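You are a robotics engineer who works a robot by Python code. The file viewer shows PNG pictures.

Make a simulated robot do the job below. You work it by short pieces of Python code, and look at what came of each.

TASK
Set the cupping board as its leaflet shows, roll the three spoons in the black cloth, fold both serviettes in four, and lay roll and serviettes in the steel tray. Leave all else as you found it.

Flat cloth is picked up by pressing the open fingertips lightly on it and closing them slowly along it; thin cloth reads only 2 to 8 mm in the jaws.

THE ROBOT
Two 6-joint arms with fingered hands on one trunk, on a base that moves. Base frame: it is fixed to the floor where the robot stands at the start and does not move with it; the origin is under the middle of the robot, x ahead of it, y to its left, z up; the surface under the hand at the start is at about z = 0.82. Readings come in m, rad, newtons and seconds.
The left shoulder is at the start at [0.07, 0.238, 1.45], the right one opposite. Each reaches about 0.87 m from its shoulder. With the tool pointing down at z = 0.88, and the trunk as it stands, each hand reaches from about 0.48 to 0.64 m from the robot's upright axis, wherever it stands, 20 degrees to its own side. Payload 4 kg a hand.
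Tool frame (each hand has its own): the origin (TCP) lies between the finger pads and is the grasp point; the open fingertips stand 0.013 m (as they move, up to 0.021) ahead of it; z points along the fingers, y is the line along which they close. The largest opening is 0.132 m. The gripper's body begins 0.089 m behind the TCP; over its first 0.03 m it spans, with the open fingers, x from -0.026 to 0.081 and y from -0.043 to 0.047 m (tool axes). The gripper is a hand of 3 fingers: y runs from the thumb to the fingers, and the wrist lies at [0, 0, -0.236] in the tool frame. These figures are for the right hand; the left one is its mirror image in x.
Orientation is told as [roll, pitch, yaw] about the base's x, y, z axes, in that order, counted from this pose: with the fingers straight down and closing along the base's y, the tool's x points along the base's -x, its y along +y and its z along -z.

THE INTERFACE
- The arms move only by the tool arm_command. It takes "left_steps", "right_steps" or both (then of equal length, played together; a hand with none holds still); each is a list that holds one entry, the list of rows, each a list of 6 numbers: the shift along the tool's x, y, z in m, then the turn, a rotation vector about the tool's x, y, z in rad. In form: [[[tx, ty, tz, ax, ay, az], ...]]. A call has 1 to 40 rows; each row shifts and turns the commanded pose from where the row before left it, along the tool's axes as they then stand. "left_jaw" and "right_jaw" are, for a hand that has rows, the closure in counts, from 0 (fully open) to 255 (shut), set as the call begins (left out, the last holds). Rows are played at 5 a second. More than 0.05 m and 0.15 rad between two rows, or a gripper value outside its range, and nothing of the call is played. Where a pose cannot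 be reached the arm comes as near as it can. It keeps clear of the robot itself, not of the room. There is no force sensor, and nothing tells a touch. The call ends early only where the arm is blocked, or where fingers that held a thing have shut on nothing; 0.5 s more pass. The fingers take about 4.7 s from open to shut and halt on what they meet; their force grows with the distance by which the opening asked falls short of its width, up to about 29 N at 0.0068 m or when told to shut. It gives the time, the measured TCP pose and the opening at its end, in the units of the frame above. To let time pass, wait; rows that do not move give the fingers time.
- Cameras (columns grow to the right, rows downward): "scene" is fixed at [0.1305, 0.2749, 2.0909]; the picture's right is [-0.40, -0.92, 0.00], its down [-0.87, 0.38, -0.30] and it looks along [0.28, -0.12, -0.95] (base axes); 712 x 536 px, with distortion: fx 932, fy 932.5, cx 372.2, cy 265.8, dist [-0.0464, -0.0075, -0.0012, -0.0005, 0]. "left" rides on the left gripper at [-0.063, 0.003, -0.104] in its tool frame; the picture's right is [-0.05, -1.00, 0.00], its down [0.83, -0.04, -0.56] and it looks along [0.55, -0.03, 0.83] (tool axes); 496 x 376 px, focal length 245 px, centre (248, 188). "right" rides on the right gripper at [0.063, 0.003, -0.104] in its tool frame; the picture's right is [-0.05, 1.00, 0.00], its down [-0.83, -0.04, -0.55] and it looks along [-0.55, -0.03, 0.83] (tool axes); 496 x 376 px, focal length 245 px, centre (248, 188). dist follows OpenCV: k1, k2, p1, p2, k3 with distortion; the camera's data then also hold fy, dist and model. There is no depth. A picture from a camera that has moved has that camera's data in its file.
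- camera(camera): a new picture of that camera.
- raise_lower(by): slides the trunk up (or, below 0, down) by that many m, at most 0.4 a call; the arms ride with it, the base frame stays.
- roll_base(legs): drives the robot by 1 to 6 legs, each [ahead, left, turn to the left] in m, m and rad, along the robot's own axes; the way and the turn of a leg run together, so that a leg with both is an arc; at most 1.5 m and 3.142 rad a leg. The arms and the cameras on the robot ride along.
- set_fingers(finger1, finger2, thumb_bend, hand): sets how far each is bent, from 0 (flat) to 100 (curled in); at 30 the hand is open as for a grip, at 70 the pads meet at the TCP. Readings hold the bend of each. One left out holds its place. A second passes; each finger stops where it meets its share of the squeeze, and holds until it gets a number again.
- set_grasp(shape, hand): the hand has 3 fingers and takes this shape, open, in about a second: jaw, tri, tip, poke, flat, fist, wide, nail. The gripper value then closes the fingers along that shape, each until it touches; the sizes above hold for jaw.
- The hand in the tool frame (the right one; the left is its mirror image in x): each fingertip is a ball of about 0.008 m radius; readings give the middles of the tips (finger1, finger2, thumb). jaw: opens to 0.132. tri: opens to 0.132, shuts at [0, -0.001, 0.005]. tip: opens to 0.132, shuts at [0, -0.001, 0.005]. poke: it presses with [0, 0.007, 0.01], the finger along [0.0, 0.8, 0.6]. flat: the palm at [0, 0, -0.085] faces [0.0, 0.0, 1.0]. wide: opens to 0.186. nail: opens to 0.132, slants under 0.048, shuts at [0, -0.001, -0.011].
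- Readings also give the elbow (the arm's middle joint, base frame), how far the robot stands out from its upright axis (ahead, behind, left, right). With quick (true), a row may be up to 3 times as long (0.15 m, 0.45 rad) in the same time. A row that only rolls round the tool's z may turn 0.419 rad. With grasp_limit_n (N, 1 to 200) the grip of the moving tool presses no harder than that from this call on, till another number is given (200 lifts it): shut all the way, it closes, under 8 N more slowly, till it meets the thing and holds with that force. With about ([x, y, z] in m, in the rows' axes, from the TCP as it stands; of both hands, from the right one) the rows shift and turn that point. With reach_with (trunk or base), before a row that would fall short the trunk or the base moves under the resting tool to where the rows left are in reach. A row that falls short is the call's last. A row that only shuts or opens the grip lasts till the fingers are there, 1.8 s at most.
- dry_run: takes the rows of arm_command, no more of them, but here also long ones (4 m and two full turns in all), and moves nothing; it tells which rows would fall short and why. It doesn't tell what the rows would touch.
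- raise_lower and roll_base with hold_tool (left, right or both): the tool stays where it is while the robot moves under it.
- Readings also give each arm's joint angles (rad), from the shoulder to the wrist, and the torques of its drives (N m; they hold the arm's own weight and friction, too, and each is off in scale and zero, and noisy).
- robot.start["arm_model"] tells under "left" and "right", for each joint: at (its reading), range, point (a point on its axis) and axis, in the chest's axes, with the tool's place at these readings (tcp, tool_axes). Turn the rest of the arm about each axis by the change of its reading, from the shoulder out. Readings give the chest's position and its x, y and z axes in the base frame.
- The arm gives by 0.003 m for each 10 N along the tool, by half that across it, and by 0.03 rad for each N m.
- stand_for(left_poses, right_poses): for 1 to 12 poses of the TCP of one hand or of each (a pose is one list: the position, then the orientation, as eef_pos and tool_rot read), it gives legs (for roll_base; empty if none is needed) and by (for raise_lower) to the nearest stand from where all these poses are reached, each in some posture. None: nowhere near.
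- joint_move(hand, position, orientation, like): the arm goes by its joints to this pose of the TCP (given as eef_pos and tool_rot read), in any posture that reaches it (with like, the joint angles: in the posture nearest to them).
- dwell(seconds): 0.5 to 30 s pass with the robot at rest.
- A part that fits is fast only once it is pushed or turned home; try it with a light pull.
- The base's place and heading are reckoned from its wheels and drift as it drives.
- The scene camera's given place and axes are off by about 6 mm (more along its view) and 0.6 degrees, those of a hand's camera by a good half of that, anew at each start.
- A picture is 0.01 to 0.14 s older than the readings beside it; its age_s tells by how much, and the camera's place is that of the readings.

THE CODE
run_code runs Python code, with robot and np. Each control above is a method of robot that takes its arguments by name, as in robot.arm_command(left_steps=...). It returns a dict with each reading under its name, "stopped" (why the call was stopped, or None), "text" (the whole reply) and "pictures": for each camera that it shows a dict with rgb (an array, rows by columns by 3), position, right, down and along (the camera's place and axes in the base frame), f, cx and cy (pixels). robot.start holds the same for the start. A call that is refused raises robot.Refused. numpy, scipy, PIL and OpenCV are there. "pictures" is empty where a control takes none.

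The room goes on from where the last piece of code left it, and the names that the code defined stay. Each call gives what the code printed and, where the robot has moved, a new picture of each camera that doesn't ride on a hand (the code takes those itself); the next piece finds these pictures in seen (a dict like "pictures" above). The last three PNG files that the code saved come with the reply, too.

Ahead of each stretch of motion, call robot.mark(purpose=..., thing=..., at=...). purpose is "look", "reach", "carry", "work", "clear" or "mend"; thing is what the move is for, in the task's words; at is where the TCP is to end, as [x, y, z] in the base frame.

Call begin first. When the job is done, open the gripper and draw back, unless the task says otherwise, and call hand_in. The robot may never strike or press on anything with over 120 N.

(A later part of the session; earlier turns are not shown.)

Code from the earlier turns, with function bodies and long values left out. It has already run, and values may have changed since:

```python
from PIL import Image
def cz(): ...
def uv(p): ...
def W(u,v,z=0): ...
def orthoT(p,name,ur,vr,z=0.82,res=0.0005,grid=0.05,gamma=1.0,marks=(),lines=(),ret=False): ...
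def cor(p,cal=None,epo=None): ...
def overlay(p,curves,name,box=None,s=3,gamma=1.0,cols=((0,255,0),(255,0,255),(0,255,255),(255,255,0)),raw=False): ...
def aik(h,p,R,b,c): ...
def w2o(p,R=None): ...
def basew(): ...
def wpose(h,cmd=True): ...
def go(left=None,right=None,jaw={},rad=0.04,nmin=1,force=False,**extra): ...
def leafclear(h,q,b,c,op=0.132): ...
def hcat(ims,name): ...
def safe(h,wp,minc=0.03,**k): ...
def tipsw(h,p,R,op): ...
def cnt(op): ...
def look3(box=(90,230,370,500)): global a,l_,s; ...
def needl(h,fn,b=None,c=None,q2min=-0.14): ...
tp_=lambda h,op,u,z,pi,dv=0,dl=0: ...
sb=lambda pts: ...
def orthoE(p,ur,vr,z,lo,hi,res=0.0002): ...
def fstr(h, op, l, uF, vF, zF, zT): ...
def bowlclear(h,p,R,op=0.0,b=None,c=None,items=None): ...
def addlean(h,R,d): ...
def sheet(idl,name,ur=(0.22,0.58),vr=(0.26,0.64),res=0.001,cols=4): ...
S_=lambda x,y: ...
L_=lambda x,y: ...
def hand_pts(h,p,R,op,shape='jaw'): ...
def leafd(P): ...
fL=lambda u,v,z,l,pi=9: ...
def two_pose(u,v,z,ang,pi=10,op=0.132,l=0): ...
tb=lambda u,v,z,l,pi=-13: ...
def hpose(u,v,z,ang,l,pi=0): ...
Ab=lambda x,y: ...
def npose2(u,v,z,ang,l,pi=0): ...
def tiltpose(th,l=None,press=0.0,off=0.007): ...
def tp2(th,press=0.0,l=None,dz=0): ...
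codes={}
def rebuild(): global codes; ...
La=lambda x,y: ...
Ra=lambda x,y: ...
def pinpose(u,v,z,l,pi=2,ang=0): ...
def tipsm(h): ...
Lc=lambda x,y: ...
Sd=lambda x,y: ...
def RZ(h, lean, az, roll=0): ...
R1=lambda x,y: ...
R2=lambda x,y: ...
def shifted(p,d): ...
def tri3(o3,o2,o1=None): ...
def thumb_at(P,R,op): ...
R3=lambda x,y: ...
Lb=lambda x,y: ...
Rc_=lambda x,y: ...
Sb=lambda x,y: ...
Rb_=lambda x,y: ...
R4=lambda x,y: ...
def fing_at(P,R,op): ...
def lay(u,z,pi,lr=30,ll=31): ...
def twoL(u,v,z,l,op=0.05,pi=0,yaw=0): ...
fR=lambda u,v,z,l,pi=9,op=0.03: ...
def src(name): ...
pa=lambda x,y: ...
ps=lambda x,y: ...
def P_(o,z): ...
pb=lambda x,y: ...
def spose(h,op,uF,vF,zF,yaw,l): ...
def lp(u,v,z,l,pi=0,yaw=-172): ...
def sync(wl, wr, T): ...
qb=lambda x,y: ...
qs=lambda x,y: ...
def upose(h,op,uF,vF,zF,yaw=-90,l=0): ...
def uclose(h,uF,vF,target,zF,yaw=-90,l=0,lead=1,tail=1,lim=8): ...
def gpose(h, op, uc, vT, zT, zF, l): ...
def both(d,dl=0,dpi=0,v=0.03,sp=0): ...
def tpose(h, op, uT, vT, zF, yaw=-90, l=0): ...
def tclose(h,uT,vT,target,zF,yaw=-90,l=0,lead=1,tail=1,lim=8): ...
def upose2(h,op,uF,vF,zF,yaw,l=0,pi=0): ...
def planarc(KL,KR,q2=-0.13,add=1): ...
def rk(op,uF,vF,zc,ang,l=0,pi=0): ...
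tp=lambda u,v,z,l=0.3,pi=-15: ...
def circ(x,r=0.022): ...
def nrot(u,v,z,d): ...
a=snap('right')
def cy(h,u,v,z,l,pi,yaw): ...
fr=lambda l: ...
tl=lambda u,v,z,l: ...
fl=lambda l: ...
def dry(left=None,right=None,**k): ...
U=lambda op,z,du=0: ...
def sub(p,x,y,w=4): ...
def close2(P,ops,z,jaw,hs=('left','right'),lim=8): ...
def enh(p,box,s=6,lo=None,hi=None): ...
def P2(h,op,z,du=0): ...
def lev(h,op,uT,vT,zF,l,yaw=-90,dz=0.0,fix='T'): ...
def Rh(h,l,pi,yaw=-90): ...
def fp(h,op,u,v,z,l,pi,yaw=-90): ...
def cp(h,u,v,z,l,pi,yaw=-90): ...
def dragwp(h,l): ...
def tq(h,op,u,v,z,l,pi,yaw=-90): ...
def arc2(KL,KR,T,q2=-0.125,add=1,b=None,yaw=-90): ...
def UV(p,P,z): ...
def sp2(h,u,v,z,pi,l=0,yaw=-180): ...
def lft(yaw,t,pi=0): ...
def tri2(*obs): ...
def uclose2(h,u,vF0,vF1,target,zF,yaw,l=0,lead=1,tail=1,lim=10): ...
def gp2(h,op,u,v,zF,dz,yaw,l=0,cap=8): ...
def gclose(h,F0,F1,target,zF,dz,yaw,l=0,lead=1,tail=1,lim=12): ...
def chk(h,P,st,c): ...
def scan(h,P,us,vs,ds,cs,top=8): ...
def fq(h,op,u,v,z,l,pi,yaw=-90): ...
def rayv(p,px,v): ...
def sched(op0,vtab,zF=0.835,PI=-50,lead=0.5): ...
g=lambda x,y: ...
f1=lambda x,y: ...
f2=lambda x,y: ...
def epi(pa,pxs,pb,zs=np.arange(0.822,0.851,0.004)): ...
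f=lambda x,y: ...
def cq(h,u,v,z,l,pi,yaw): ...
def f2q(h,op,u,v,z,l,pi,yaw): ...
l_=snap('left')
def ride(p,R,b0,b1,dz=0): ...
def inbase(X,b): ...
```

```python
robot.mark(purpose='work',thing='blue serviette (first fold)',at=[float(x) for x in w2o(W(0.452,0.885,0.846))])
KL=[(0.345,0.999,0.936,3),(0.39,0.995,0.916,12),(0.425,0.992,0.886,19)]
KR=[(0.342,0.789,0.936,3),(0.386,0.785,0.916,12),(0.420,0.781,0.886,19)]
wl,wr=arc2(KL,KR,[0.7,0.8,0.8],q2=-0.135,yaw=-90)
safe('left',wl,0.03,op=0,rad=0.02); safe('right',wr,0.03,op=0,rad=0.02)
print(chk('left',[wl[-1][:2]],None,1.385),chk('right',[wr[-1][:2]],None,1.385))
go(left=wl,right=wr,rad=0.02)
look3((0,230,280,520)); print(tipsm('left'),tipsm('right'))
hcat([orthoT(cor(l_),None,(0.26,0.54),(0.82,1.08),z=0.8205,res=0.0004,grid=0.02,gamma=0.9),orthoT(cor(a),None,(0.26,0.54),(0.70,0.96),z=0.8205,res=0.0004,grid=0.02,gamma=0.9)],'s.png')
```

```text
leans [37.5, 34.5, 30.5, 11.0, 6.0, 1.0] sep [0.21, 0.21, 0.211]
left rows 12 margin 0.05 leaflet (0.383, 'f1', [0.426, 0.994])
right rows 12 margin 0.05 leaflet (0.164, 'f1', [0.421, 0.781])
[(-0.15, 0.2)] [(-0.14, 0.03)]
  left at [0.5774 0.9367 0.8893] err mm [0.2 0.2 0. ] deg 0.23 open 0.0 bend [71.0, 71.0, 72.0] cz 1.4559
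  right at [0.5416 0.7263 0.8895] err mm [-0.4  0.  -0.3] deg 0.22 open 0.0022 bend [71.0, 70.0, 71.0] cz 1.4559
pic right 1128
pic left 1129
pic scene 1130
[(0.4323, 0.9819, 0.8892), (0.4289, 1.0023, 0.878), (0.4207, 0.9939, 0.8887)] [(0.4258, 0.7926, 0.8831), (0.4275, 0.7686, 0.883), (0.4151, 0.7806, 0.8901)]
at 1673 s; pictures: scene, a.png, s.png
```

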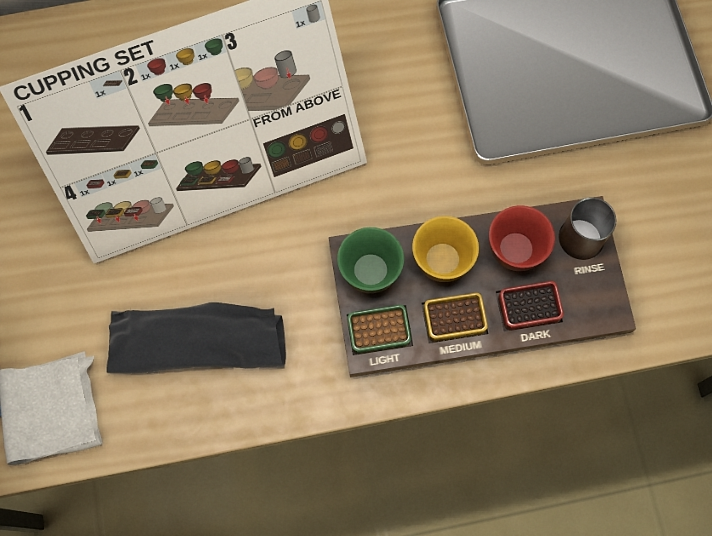

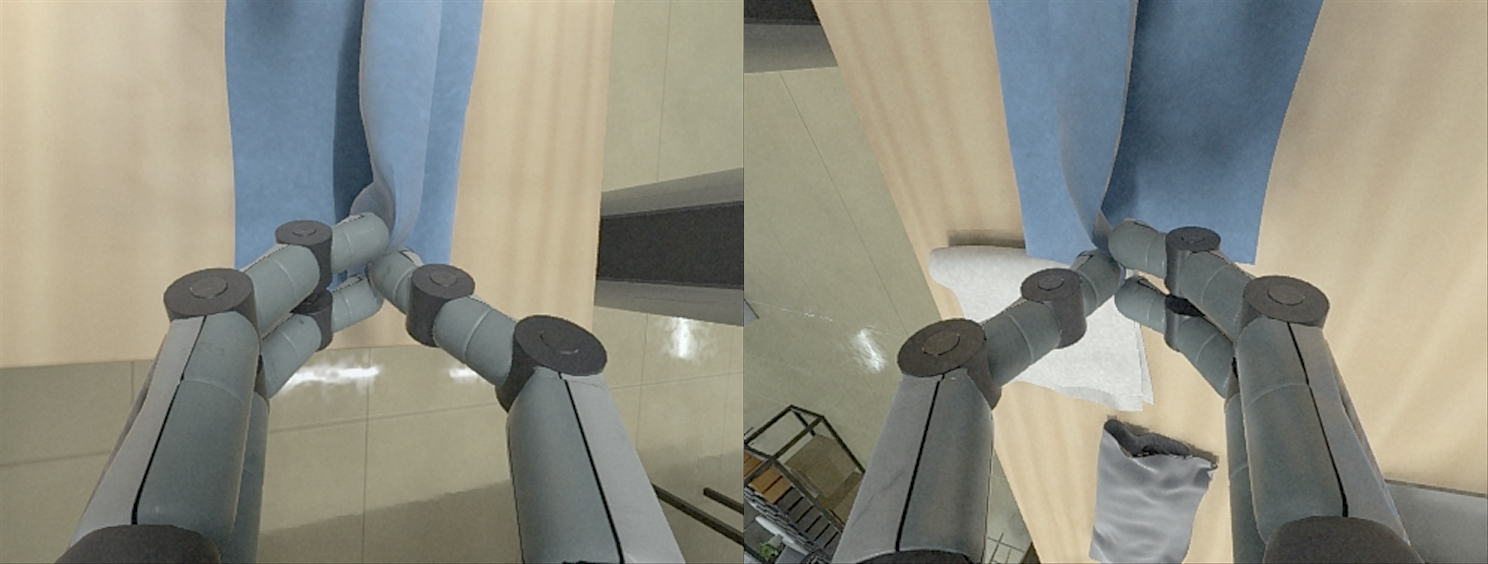

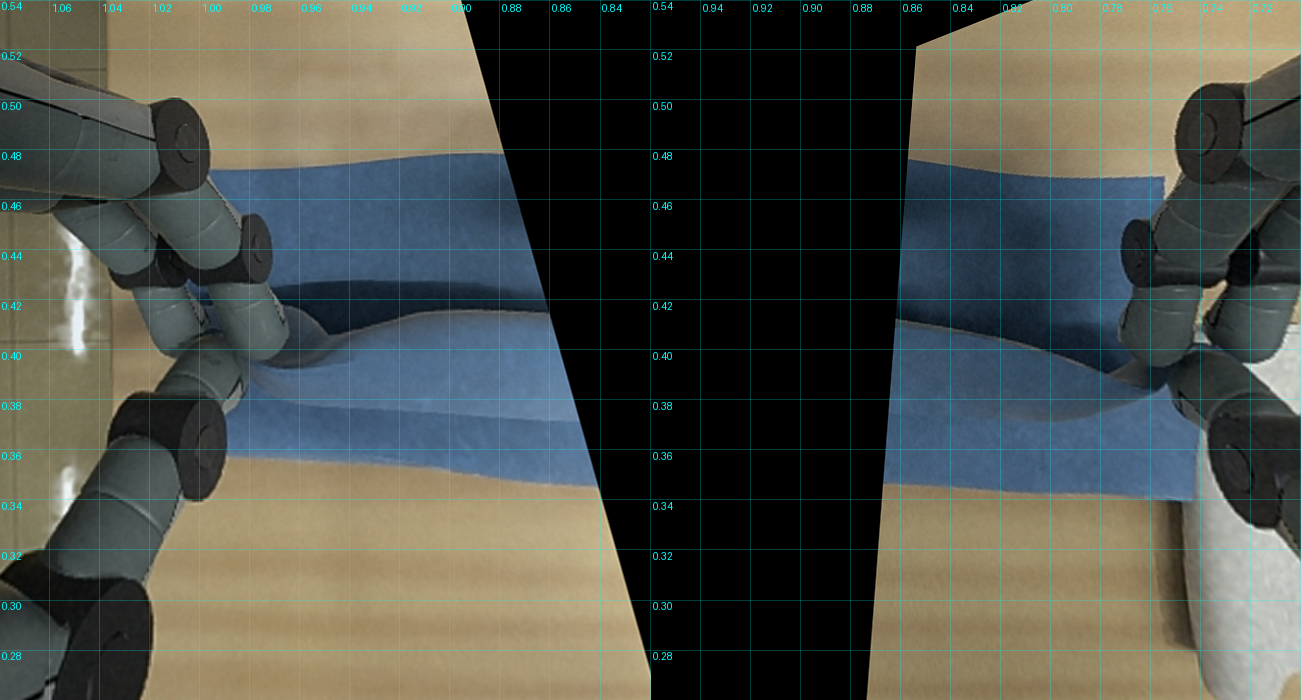

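```python
KL=[(0.438,0.991,0.864,15),(0.443,0.991,0.844,12)]
KR=[(0.440,0.780,0.864,16),(0.449,0.779,0.842,14)]
wl,wr=arc2(KL,KR,[0.7,0.7],q2=-0.135,yaw=-90)
safe('left',wl,0.03,op=0,rad=0.01); safe('right',wr,0.03,op=0,rad=0.01)
go(left=wl,right=wr,rad=0.01)
look3((0,230,280,520)); print(tipsm('left'),tipsm('right'))
hcat([orthoT(cor(l_),None,(0.26,0.54),(0.82,1.08),z=0.8205,res=0.0004,grid=0.02,gamma=0.9),orthoT(cor(a),None,(0.26,0.54),(0.70,0.96),z=0.8205,res=0.0004,grid=0.02,gamma=0.9)],'s.png')
```

```text
leans [30.0, 29.0, 1.0, 1.0] sep [0.211, 0.212]
left rows 8 margin 0.05 leaflet (0.375, 'f1', [0.444, 0.993])
right rows 8 margin 0.06 leaflet (0.15, 'f1', [0.45, 0.779])
  left at [0.5949 0.9324 0.8468] err mm [ 0.4 -0.5 -0.6] deg 0.15 open 0.0 bend [71.0, 71.0, 72.0] cz 1.4559
  right at [0.5708 0.7206 0.8451] err mm [ 0.7  0.4 -0.8] deg 0.17 open 0.0022 bend [71.0, 70.0, 71.0] cz 1.4559
pic right 1131
pic left 1132
pic scene 1133
[(0.4501, 0.9801, 0.8471), (0.4483, 1.0007, 0.8361), (0.4387, 0.9922, 0.8455)] [(0.4561, 0.7911, 0.8391), (0.4577, 0.7672, 0.8392), (0.4448, 0.7792, 0.8452)]
at 1676 s; pictures: scene, a.png, s.png
```

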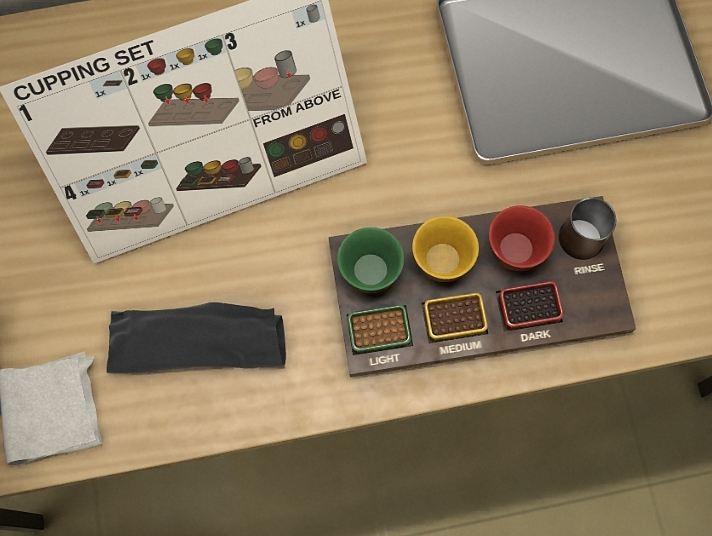

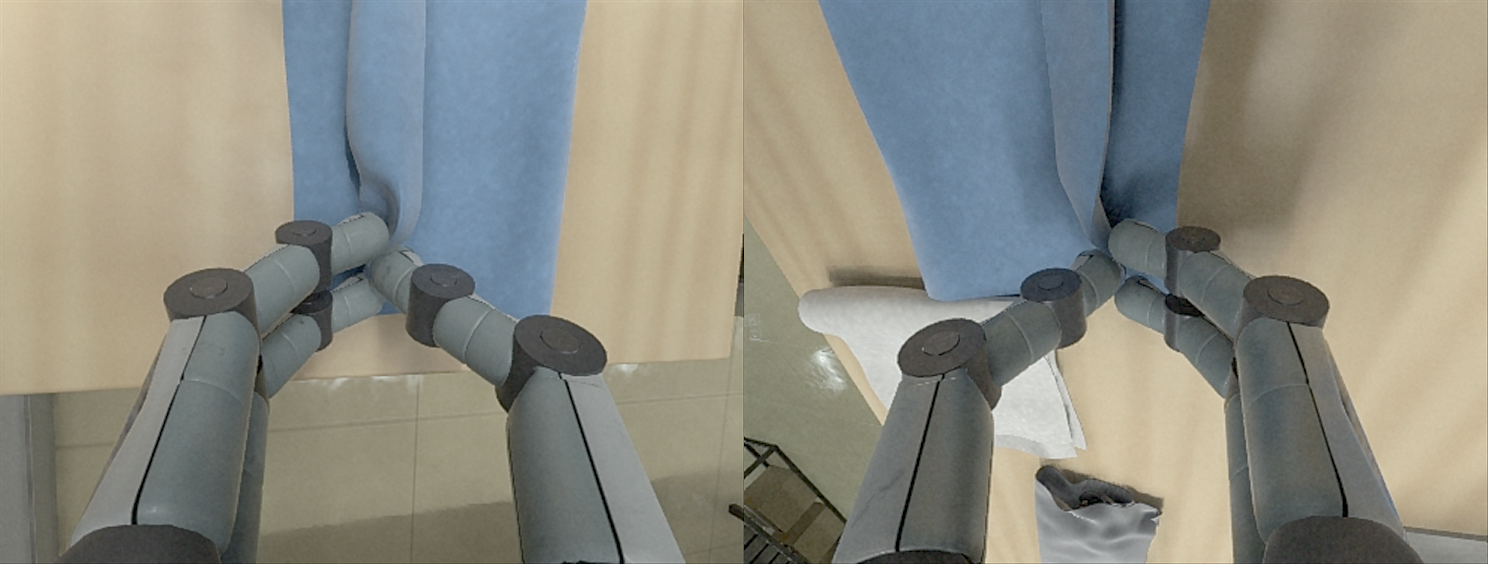

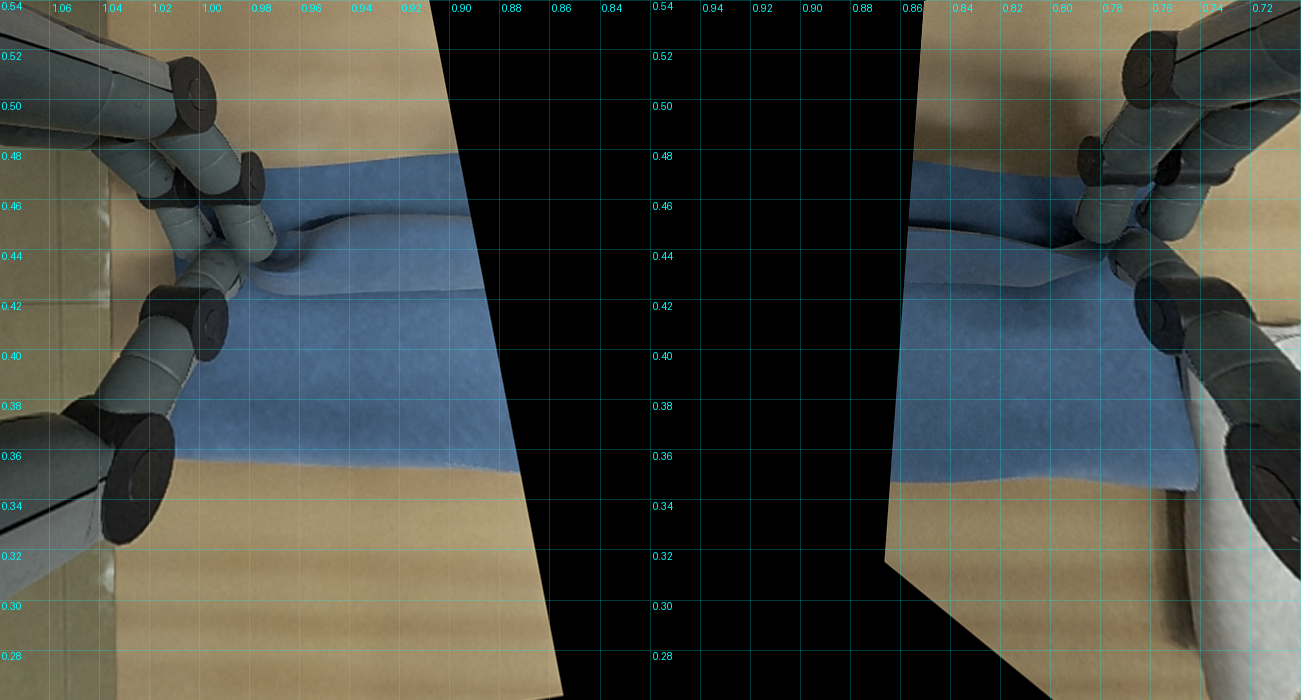

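```python
robot.mark(purpose='clear',thing='blue serviette',at=[float(x) for x in w2o(W(0.447,0.885,0.848))])
go(left=[(*cp('left',0.444,0.991,0.849,29,10),0.004)],right=[(*cp('right',0.450,0.779,0.847,1,12),0.004)],jaw={'left':cnt(0.04),'right':cnt(0.04)},nmin=8)
look3((0,230,280,520)); print(tipsm('left'),tipsm('right'))
hcat([orthoT(cor(l_),None,(0.26,0.54),(0.82,1.08),z=0.8205,res=0.0004,grid=0.02,gamma=0.9),orthoT(cor(a),None,(0.26,0.54),(0.70,0.96),z=0.8205,res=0.0004,grid=0.02,gamma=0.9)],'s.png')
```

```text
left at [0.595  0.9324 0.8516] err mm [-0.4 -0.4 -0.8] deg 0.22 open 0.0385 bend [58.0, 58.0, 58.0] cz 1.4559
  right at [0.5706 0.7203 0.8507] err mm [-0.3  0.2 -0.2] deg 0.15 open 0.0385 bend [58.0, 58.0, 59.0] cz 1.4559
pic right 1134
pic left 1135
pic scene 1136
[(0.4726, 0.9794, 0.8478), (0.47, 1.001, 0.8371), (0.4151, 0.9907, 0.8528)] [(0.4771, 0.7907, 0.8406), (0.4764, 0.767, 0.8398), (0.421, 0.7793, 0.8519)]
at 1678 s; pictures: scene, a.png, s.png
```

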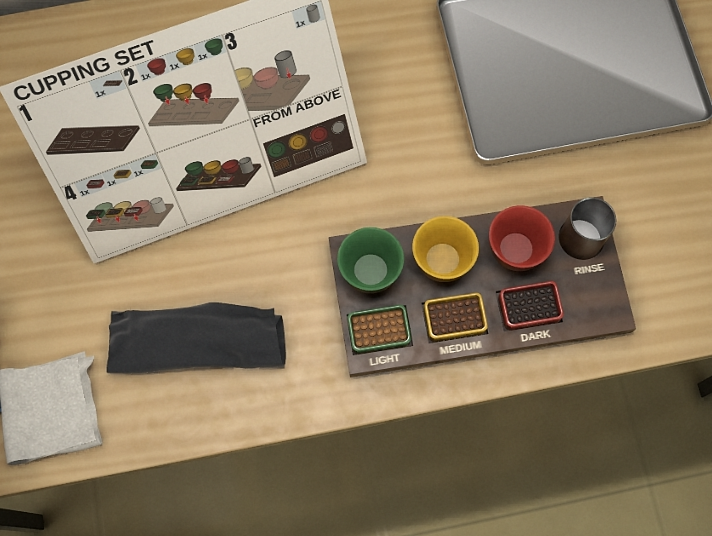

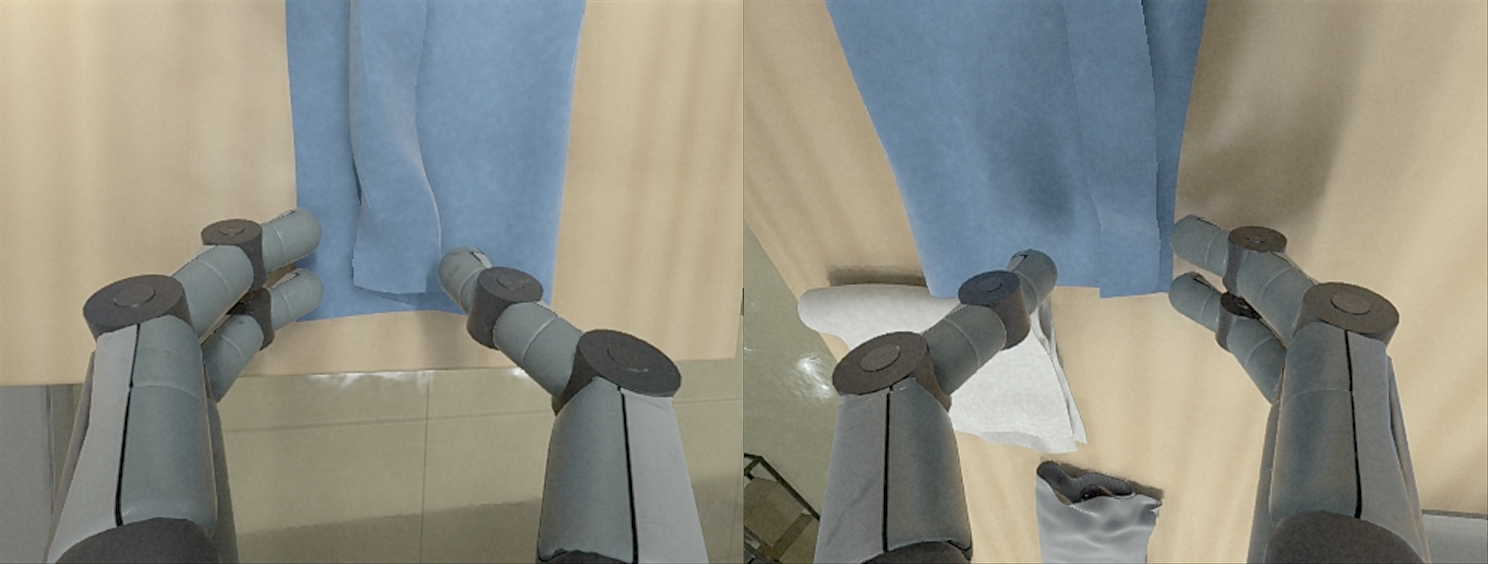

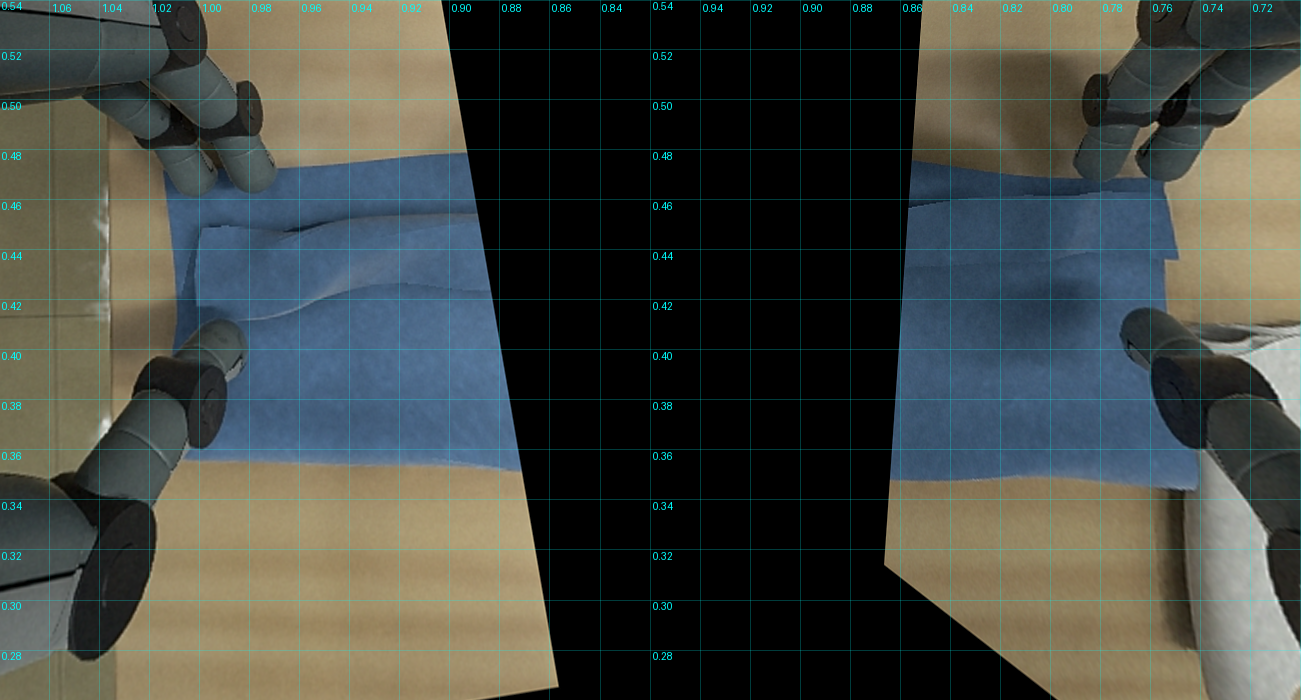

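```python
hcat([enh(l_,(170,0,400,230),None,s=3.3) if False else overlay(l_,[],None,box=(170,0,400,230),s=3.3,gamma=1.0),overlay(a,[],None,box=(100,0,330,230),s=3.3,gamma=1.0)],'a.png')
src('enh'); src('tq'); src('gp2'); src('gclose'); src('Rh'); src('tipsw')
print(uv(l_['position']),l_['position'][2],uv(a['position']),a['position'][2])
```

```text
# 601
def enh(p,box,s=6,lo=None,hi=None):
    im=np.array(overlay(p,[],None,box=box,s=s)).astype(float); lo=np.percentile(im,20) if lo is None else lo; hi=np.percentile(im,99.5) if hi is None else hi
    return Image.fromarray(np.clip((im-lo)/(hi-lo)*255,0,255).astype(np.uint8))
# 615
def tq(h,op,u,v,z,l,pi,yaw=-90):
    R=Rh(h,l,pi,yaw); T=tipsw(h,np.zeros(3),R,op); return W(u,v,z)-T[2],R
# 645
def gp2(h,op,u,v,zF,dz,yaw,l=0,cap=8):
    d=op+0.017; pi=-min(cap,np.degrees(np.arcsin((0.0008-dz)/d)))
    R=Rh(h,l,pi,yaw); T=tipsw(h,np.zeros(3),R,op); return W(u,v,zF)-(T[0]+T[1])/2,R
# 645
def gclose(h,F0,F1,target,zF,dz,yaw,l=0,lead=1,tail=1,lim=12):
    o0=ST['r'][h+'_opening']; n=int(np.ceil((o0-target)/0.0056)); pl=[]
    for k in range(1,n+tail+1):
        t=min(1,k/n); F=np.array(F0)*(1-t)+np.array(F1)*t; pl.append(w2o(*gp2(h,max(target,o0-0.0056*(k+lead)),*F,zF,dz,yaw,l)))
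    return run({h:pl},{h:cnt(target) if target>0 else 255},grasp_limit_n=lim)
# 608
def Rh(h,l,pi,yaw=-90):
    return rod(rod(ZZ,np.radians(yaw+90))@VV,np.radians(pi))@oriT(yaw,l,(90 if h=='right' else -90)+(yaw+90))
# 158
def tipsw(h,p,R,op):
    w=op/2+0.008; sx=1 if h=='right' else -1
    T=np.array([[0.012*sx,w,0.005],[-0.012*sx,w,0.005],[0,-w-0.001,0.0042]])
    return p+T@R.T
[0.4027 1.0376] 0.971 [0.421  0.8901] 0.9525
at 1678 s; pictures: a.png
```

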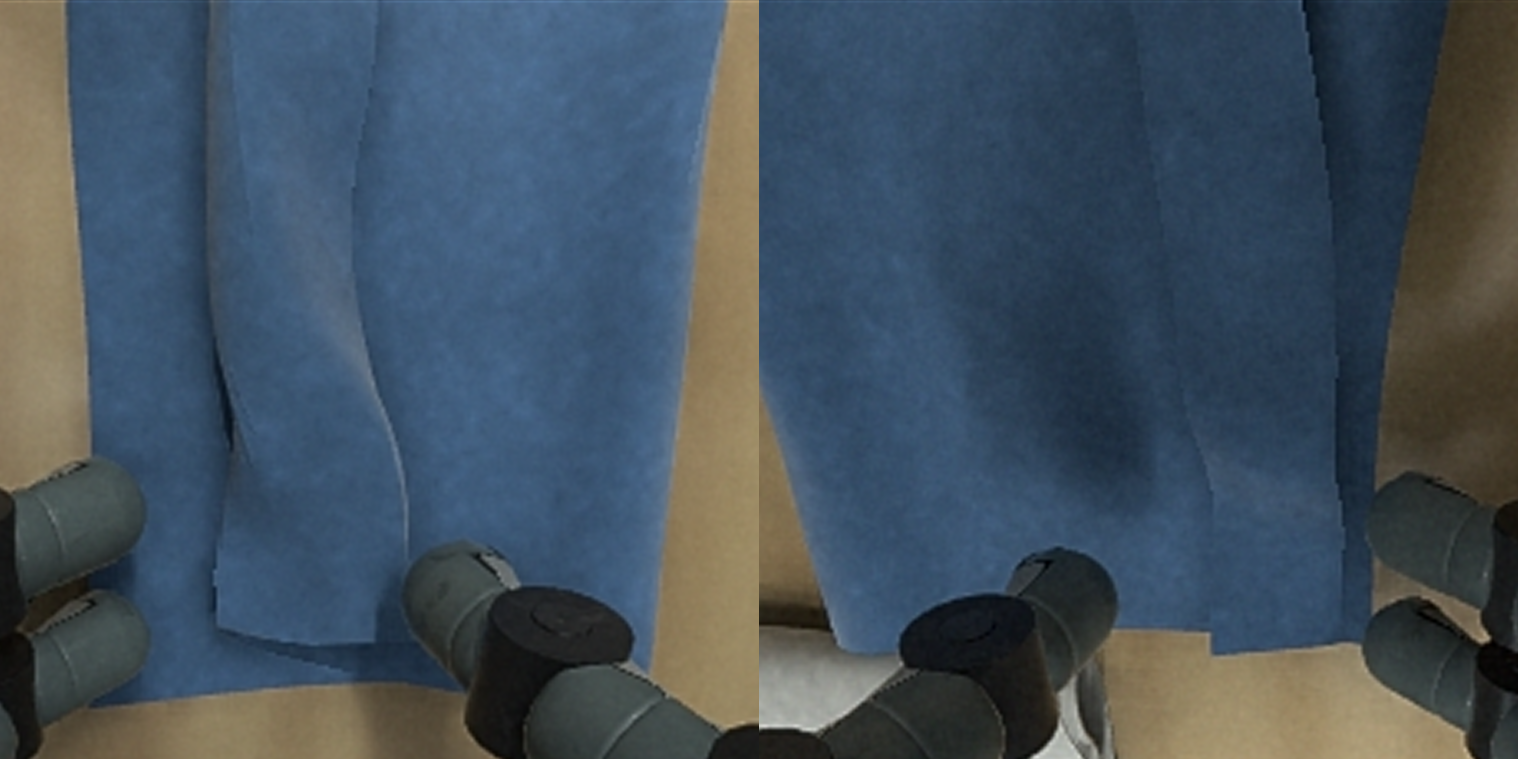

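```python
l0,a0=l_,a
robot.mark(purpose='mend',thing='blue serviette (turned-back hem)',at=[float(x) for x in w2o(W(0.43,0.885,0.84))])
opL=0.056
PL=tq('left',opL,0.394,0.972,0.8435,27,-3); PR=tq('right',opL,0.408,0.785,0.843,2,0)
print(chk('left',[PL],None,cz()),chk('right',[PR],None,cz()),[ (uv(t).round(4),round(t[2],4)) for t in tipsw('left',*PL,opL)])
go(left=[(*PL,0.03)],right=[(*PR,0.03)],jaw={'left':cnt(opL),'right':cnt(opL)},nmin=5)
look3((0,230,280,520)); print(tipsm('left'),tipsm('right'))
hcat([overlay(l_,[],None,box=(130,0,360,230),s=3.3,gamma=1.0),overlay(a,[],None,box=(130,0,360,230),s=3.3,gamma=1.0)],'s.png')
print([ (uv(cor(k)['position']),cor(k)['position'][2]) for k in (l0,l_,a0,a)])
```

```text
[(-0.21, 0.74)] [(-0.13, 0.61)] [(array([0.4667, 0.9609]), np.float64(0.852)), (array([0.4672, 0.9823]), np.float64(0.8412)), (array([0.394, 0.972]), np.float64(0.8435))]
left rows 5 err 0.0269 margins [1.43 0.   0.67 2.47 0.67 2.96] min elbow z 1.161 jump 0.12 q [ 0.28 -0.18  0.    1.04  0.28 -1.26 -0.04]
right rows 5 err 0.0001 margins [1.48 0.04 0.69 2.77 0.54 2.92] min elbow z 1.165 jump 0.13 q [ 0.32 -0.13  0.    1.07 -0.09 -1.4   0.06]
left hand would fall short: row 4, 5 (row 4: the arm would meet the robot's body; short by 0.006 m and 0.052 rad; no clear posture reaches the last pose from here; it does with the base 0.0 m ahead and -0.1 to the left; it does with the tool turned by [-0.209, -0.14, 0.07] rad about the base axes; with reach_with the robot looks for a place from which the rows are in reach)
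left fingertips at the last pose, as now bent (base frame): [[0.604, 0.899, 0.852], [0.608, 0.92, 0.841], [0.55, 0.918, 0.844]]
right fingertips at the last pose, as now bent (base frame): [[0.595, 0.735, 0.843], [0.592, 0.711, 0.842], [0.537, 0.731, 0.842]]
Traceback (most recent call last):
  File "code731", line 6, in <module>
    go(left=[(*PL,0.03)],right=[(*PR,0.03)],jaw={'left':cnt(opL),'right':cnt(opL)},nmin=5)
    ~~^^^^^^^^^^^^^^^^^^^^^^^^^^^^^^^^^^^^^^^^^^^^^^^^^^^^^^^^^^^^^^^^^^^^^^^^^^^^^^^^^^^^
  File "code16", line 29, in go
    check(pl); print(r['text']); raise RuntimeError('not in reach')
                                 ^^^^^^^^^^^^^^^^^^^^^^^^^^^^^^^^^^
RuntimeError: not in reach
at 1678 s; pictures: scene
```

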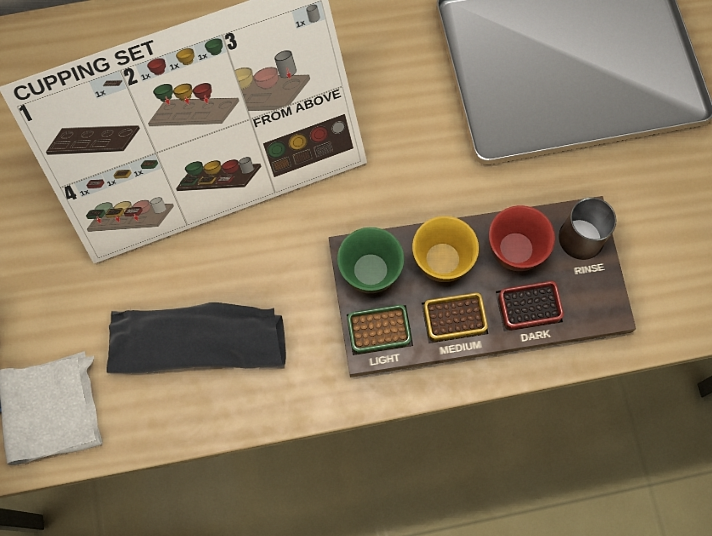

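```python
lL=needl('left',lambda l:tq('left',opL,0.394,0.972,0.8435,l,-3),q2min=-0.135)+1; print(lL)
PL=tq('left',opL,0.394,0.972,0.8435,lL,-3); PR=tq('right',opL,0.408,0.785,0.843,2,0)
print(chk('left',[PL],None,cz()),chk('right',[PR],None,cz()),[ (uv(t).round(4),round(t[2],4)) for t in tipsw('left',*PL,opL)])
go(left=[(*PL,0.03)],right=[(*PR,0.03)],jaw={'left':cnt(opL),'right':cnt(opL)},nmin=5)
look3((0,230,280,520)); print(tipsm('left'),tipsm('right'))
hcat([overlay(l_,[],None,box=(130,0,360,230),s=3.3,gamma=1.0),overlay(a,[],None,box=(130,0,360,230),s=3.3,gamma=1.0)],'s.png')
print([ (uv(cor(k)['position']),cor(k)['position'][2]) for k in (l0,l_,a0,a)])
```

```text
38.0
[(-0.12, 0.77)] [(-0.13, 0.61)] [(array([0.4665, 0.9621]), np.float64(0.8541)), (array([0.4673, 0.981 ]), np.float64(0.8393)), (array([0.394, 0.972]), np.float64(0.8435))]
  left at [0.5794 0.9166 0.8488] err mm [ 0.4 -0.   0.1] deg 0.29 open 0.0546 bend [53.0, 53.0, 53.0] cz 1.4559
  right at [0.5663 0.7272 0.8472] err mm [0.3 0.4 0. ] deg 0.19 open 0.0546 bend [53.0, 53.0, 54.0] cz 1.4559
pic right 1137
pic left 1138
pic scene 1139
[(0.4652, 0.962, 0.854), (0.4681, 0.9812, 0.8388), (0.3941, 0.9724, 0.8442)] [(0.4814, 0.7975, 0.8434), (0.4803, 0.7732, 0.8414), (0.4091, 0.7853, 0.8435)]
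[(array([0.4719, 0.9853]), np.float64(0.9699716657713978)), (array([0.4316, 0.9863]), np.float64(0.9700802421789662)), (array([0.4779, 0.8461]), np.float64(0.9533812268534064)), (array([0.4508, 0.8506]), np.float64(0.9544407895852905))]
at 1679 s; pictures: scene, a.png, s.png
```

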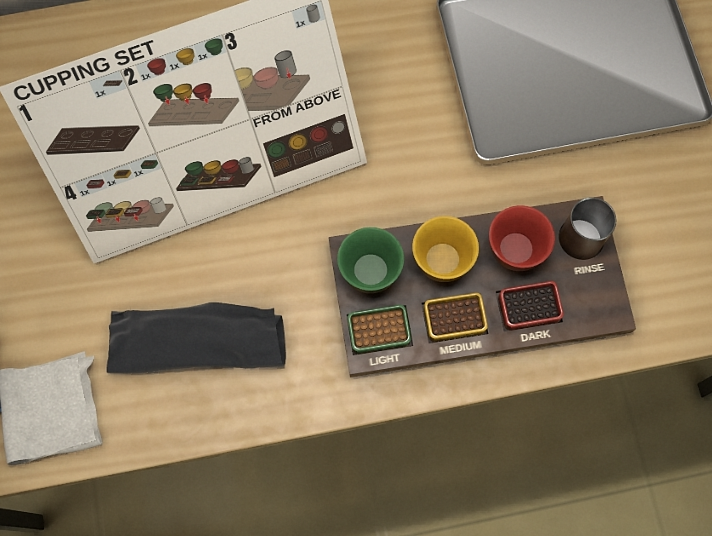

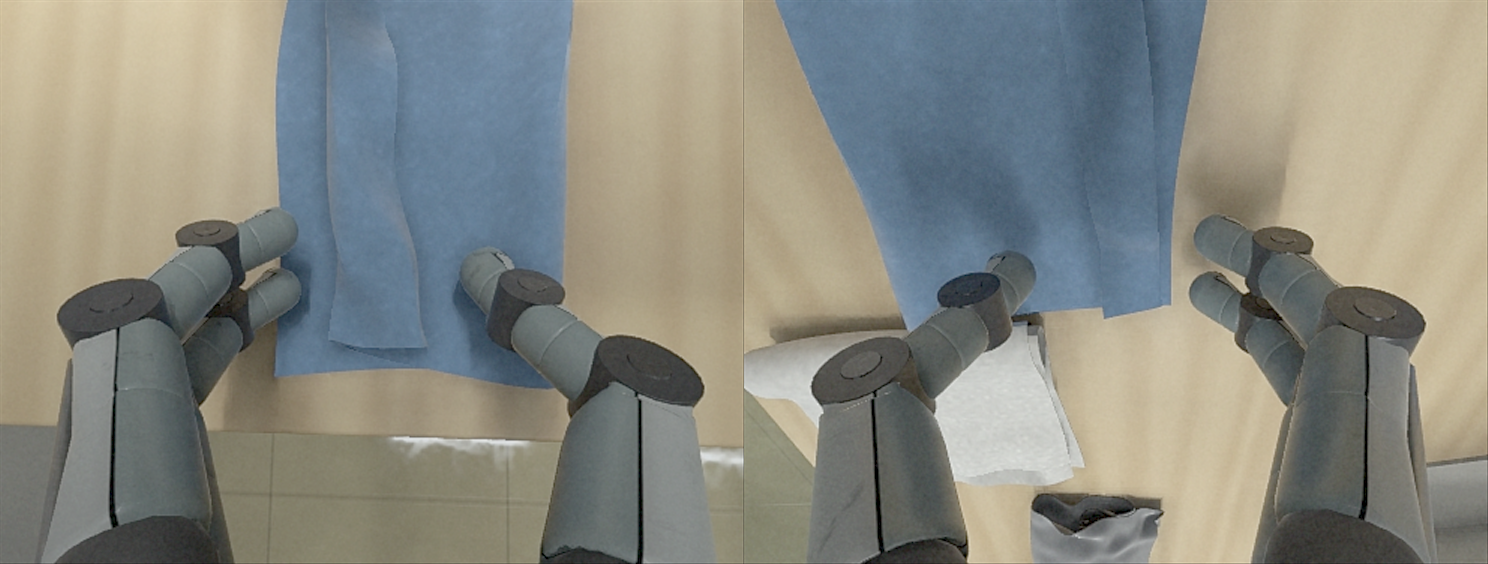

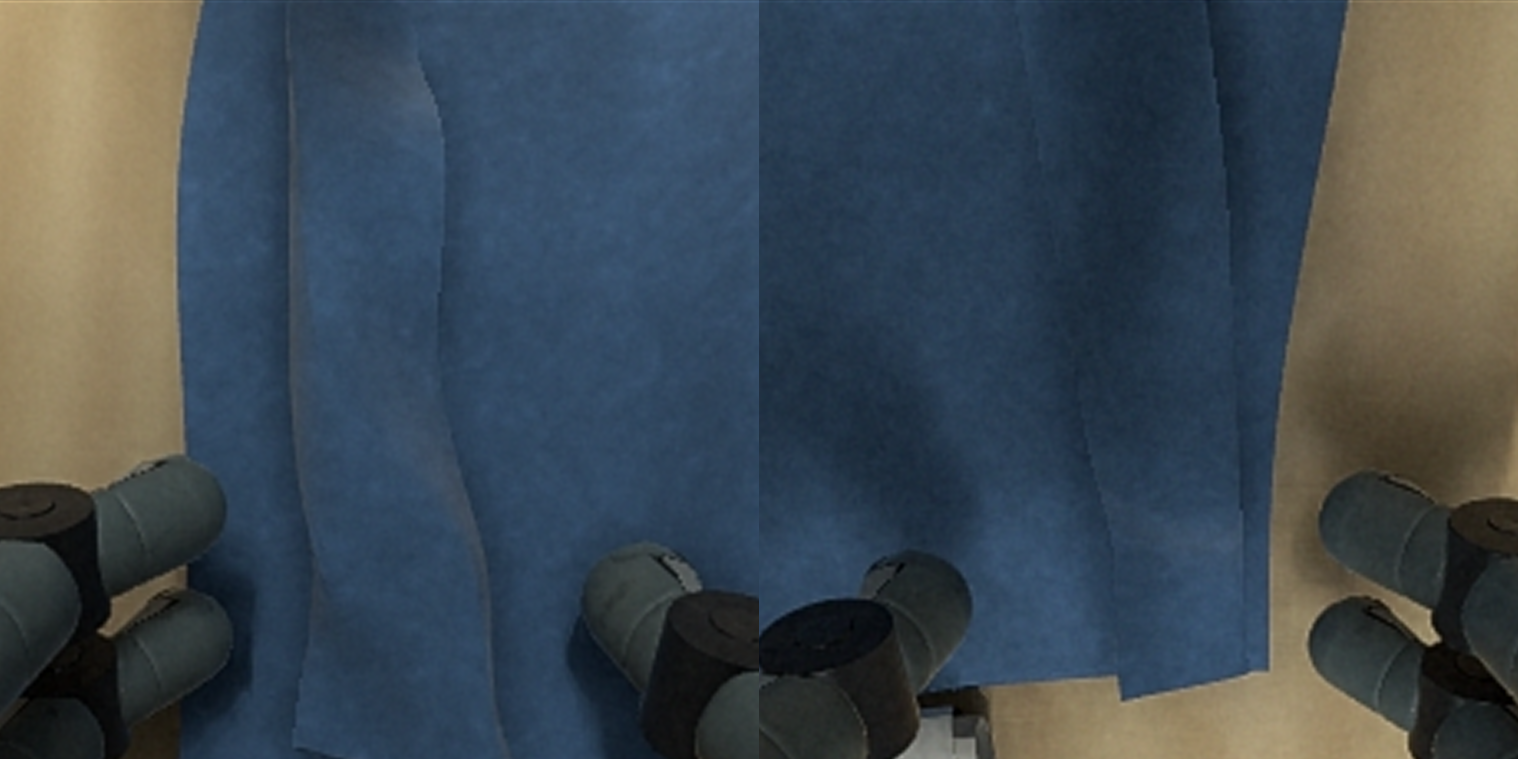

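```python
def oe(p,ur,vr,z=0.8205,res=0.0002):
    im=np.array(orthoT(cor(p),None,ur,vr,z=z,res=res,grid=0.01,gamma=1.0)).astype(float)
    return Image.fromarray(np.clip((im-np.array([25,45,70]))*2.6,0,255).astype(np.uint8))
A=oe(l0,(0.39,0.485),(0.88,1.02)); B=oe(l_,(0.39,0.485),(0.88,1.02))
C=oe(a0,(0.39,0.485),(0.735,0.875)); D=oe(a,(0.39,0.485),(0.735,0.875))
im=Image.new('RGB',(A.width*2,A.height*2)); im.paste(A,(0,0)); im.paste(B,(0,A.height)); im.paste(C,(A.width,0)); im.paste(D,(A.width,A.height)); im.save('a.png'); print(A.size)
```

```text
(700, 475)
at 1679 s; pictures: a.png
```

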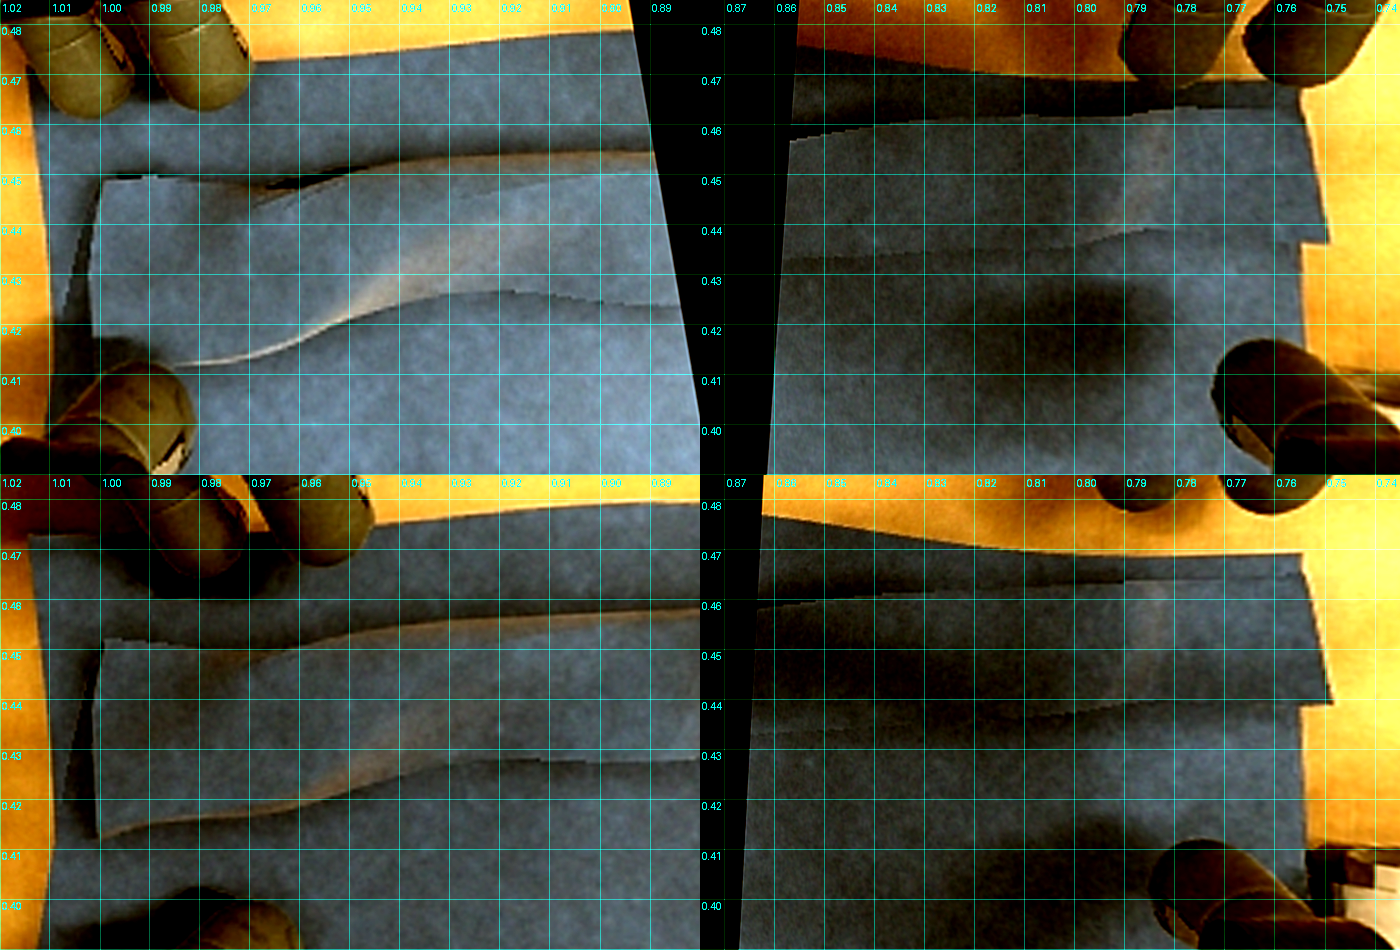

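```python
from scipy.optimize import brentq
def ftp(h,op,k,F,zT,l,yaw=-90):
    def g(pi):
        T=tipsw(h,np.zeros(3),Rh(h,l,pi,yaw),op); return F[2]+T[2][2]-T[k][2]-zT
    pi=brentq(g,-40,40); R=Rh(h,l,pi,yaw); T=tipsw(h,np.zeros(3),R,op); return W(*F)-T[k],R
FL=(0.4655,0.996,0.8292); FR=(0.4705,0.7725,0.8292); oL=0.050; oR=0.033
for o,zT in ((oL,0.8325),(0.03,0.8325),(0.015,0.833),(0.005,0.834)):
    l=needl('left',lambda l:ftp('left',o,1,FL,zT,l),q2min=-0.135); P=ftp('left',o,1,FL,zT,l+1); print(o,l,[(uv(t).round(4).tolist(),round(t[2],4)) for t in tipsw('left',*P,o)])
for o,zT in ((oR,0.8315),(0.015,0.832),(0.005,0.832)):
    l=needl('right',lambda l:ftp('right',o,0,FR,zT,l-2),q2min=-0.135); P=ftp('right',o,0,FR,zT,l-1); print(o,l,[(uv(t).round(4).tolist(),round(t[2],4)) for t in tipsw('right',*P,o)])
```

```text
0.05 32.5 [([0.4647, 0.976], np.float64(0.8424)), ([0.4655, 0.996], np.float64(0.8292)), ([0.3982, 0.9864], np.float64(0.8325))]
0.03 32.5 [([0.4644, 0.976], np.float64(0.8424)), ([0.4655, 0.996], np.float64(0.8292)), ([0.4181, 0.9864], np.float64(0.8325))]
0.015 32.0 [([0.4641, 0.9759], np.float64(0.8422)), ([0.4655, 0.996], np.float64(0.8292)), ([0.4329, 0.9864], np.float64(0.833))]
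0.005 32.0 [([0.4641, 0.9759], np.float64(0.8422)), ([0.4655, 0.996], np.float64(0.8292)), ([0.4429, 0.9864], np.float64(0.834))]
0.033 0.0 [([0.4705, 0.7725], np.float64(0.8292)), ([0.4705, 0.7485], np.float64(0.8296)), ([0.4205, 0.7605], np.float64(0.8315))]
0.015 0.0 [([0.4705, 0.7725], np.float64(0.8292)), ([0.4705, 0.7485], np.float64(0.8296)), ([0.4386, 0.7605], np.float64(0.832))]
0.005 0.0 [([0.4705, 0.7725], np.float64(0.8292)), ([0.4705, 0.7485], np.float64(0.8296)), ([0.4487, 0.7605], np.float64(0.832))]
at 1679 s; pictures: none, as the robot has not moved
```

```python
PL=ftp('left',oL,1,FL,0.8325,33.5); PR=ftp('right',oR,0,FR,0.8315,-1)
up=np.array([0,0,0.009])
go(left=[(PL[0]+up,PL[1],0.02),(*PL,0.015)],right=[(PR[0]+up,PR[1],0.03),(*PR,0.015)],jaw={'left':cnt(oL),'right':cnt(oR)},rad=0.003,nmin=8)
look3((0,230,280,520)); print(tipsm('left'),tipsm('right'))
hcat([overlay(l_,[],None,box=(150,70,380,300),s=3.3,gamma=0.8),overlay(a,[],None,box=(130,70,360,300),s=3.3,gamma=0.8)],'s.png')
```

```text
left at [0.5827 0.9297 0.8393] err mm [ 0.5 -0.8  1.3] deg 0.19 open 0.0495 bend [55.0, 55.0, 55.0] cz 1.456
  right at [0.5631 0.7025 0.8357] err mm [-0.6 -0.1  0.7] deg 0.29 open 0.0339 bend [60.0, 60.0, 60.0] cz 1.456
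pic right 1140
pic left 1141
pic scene 1142
[(0.4651, 0.9752, 0.8435), (0.4647, 0.9957, 0.8301), (0.3986, 0.9857, 0.8339)] [(0.4704, 0.7732, 0.83), (0.4701, 0.7492, 0.8307), (0.4207, 0.7611, 0.8324)]
at 1681 s; pictures: scene, a.png, s.png
```

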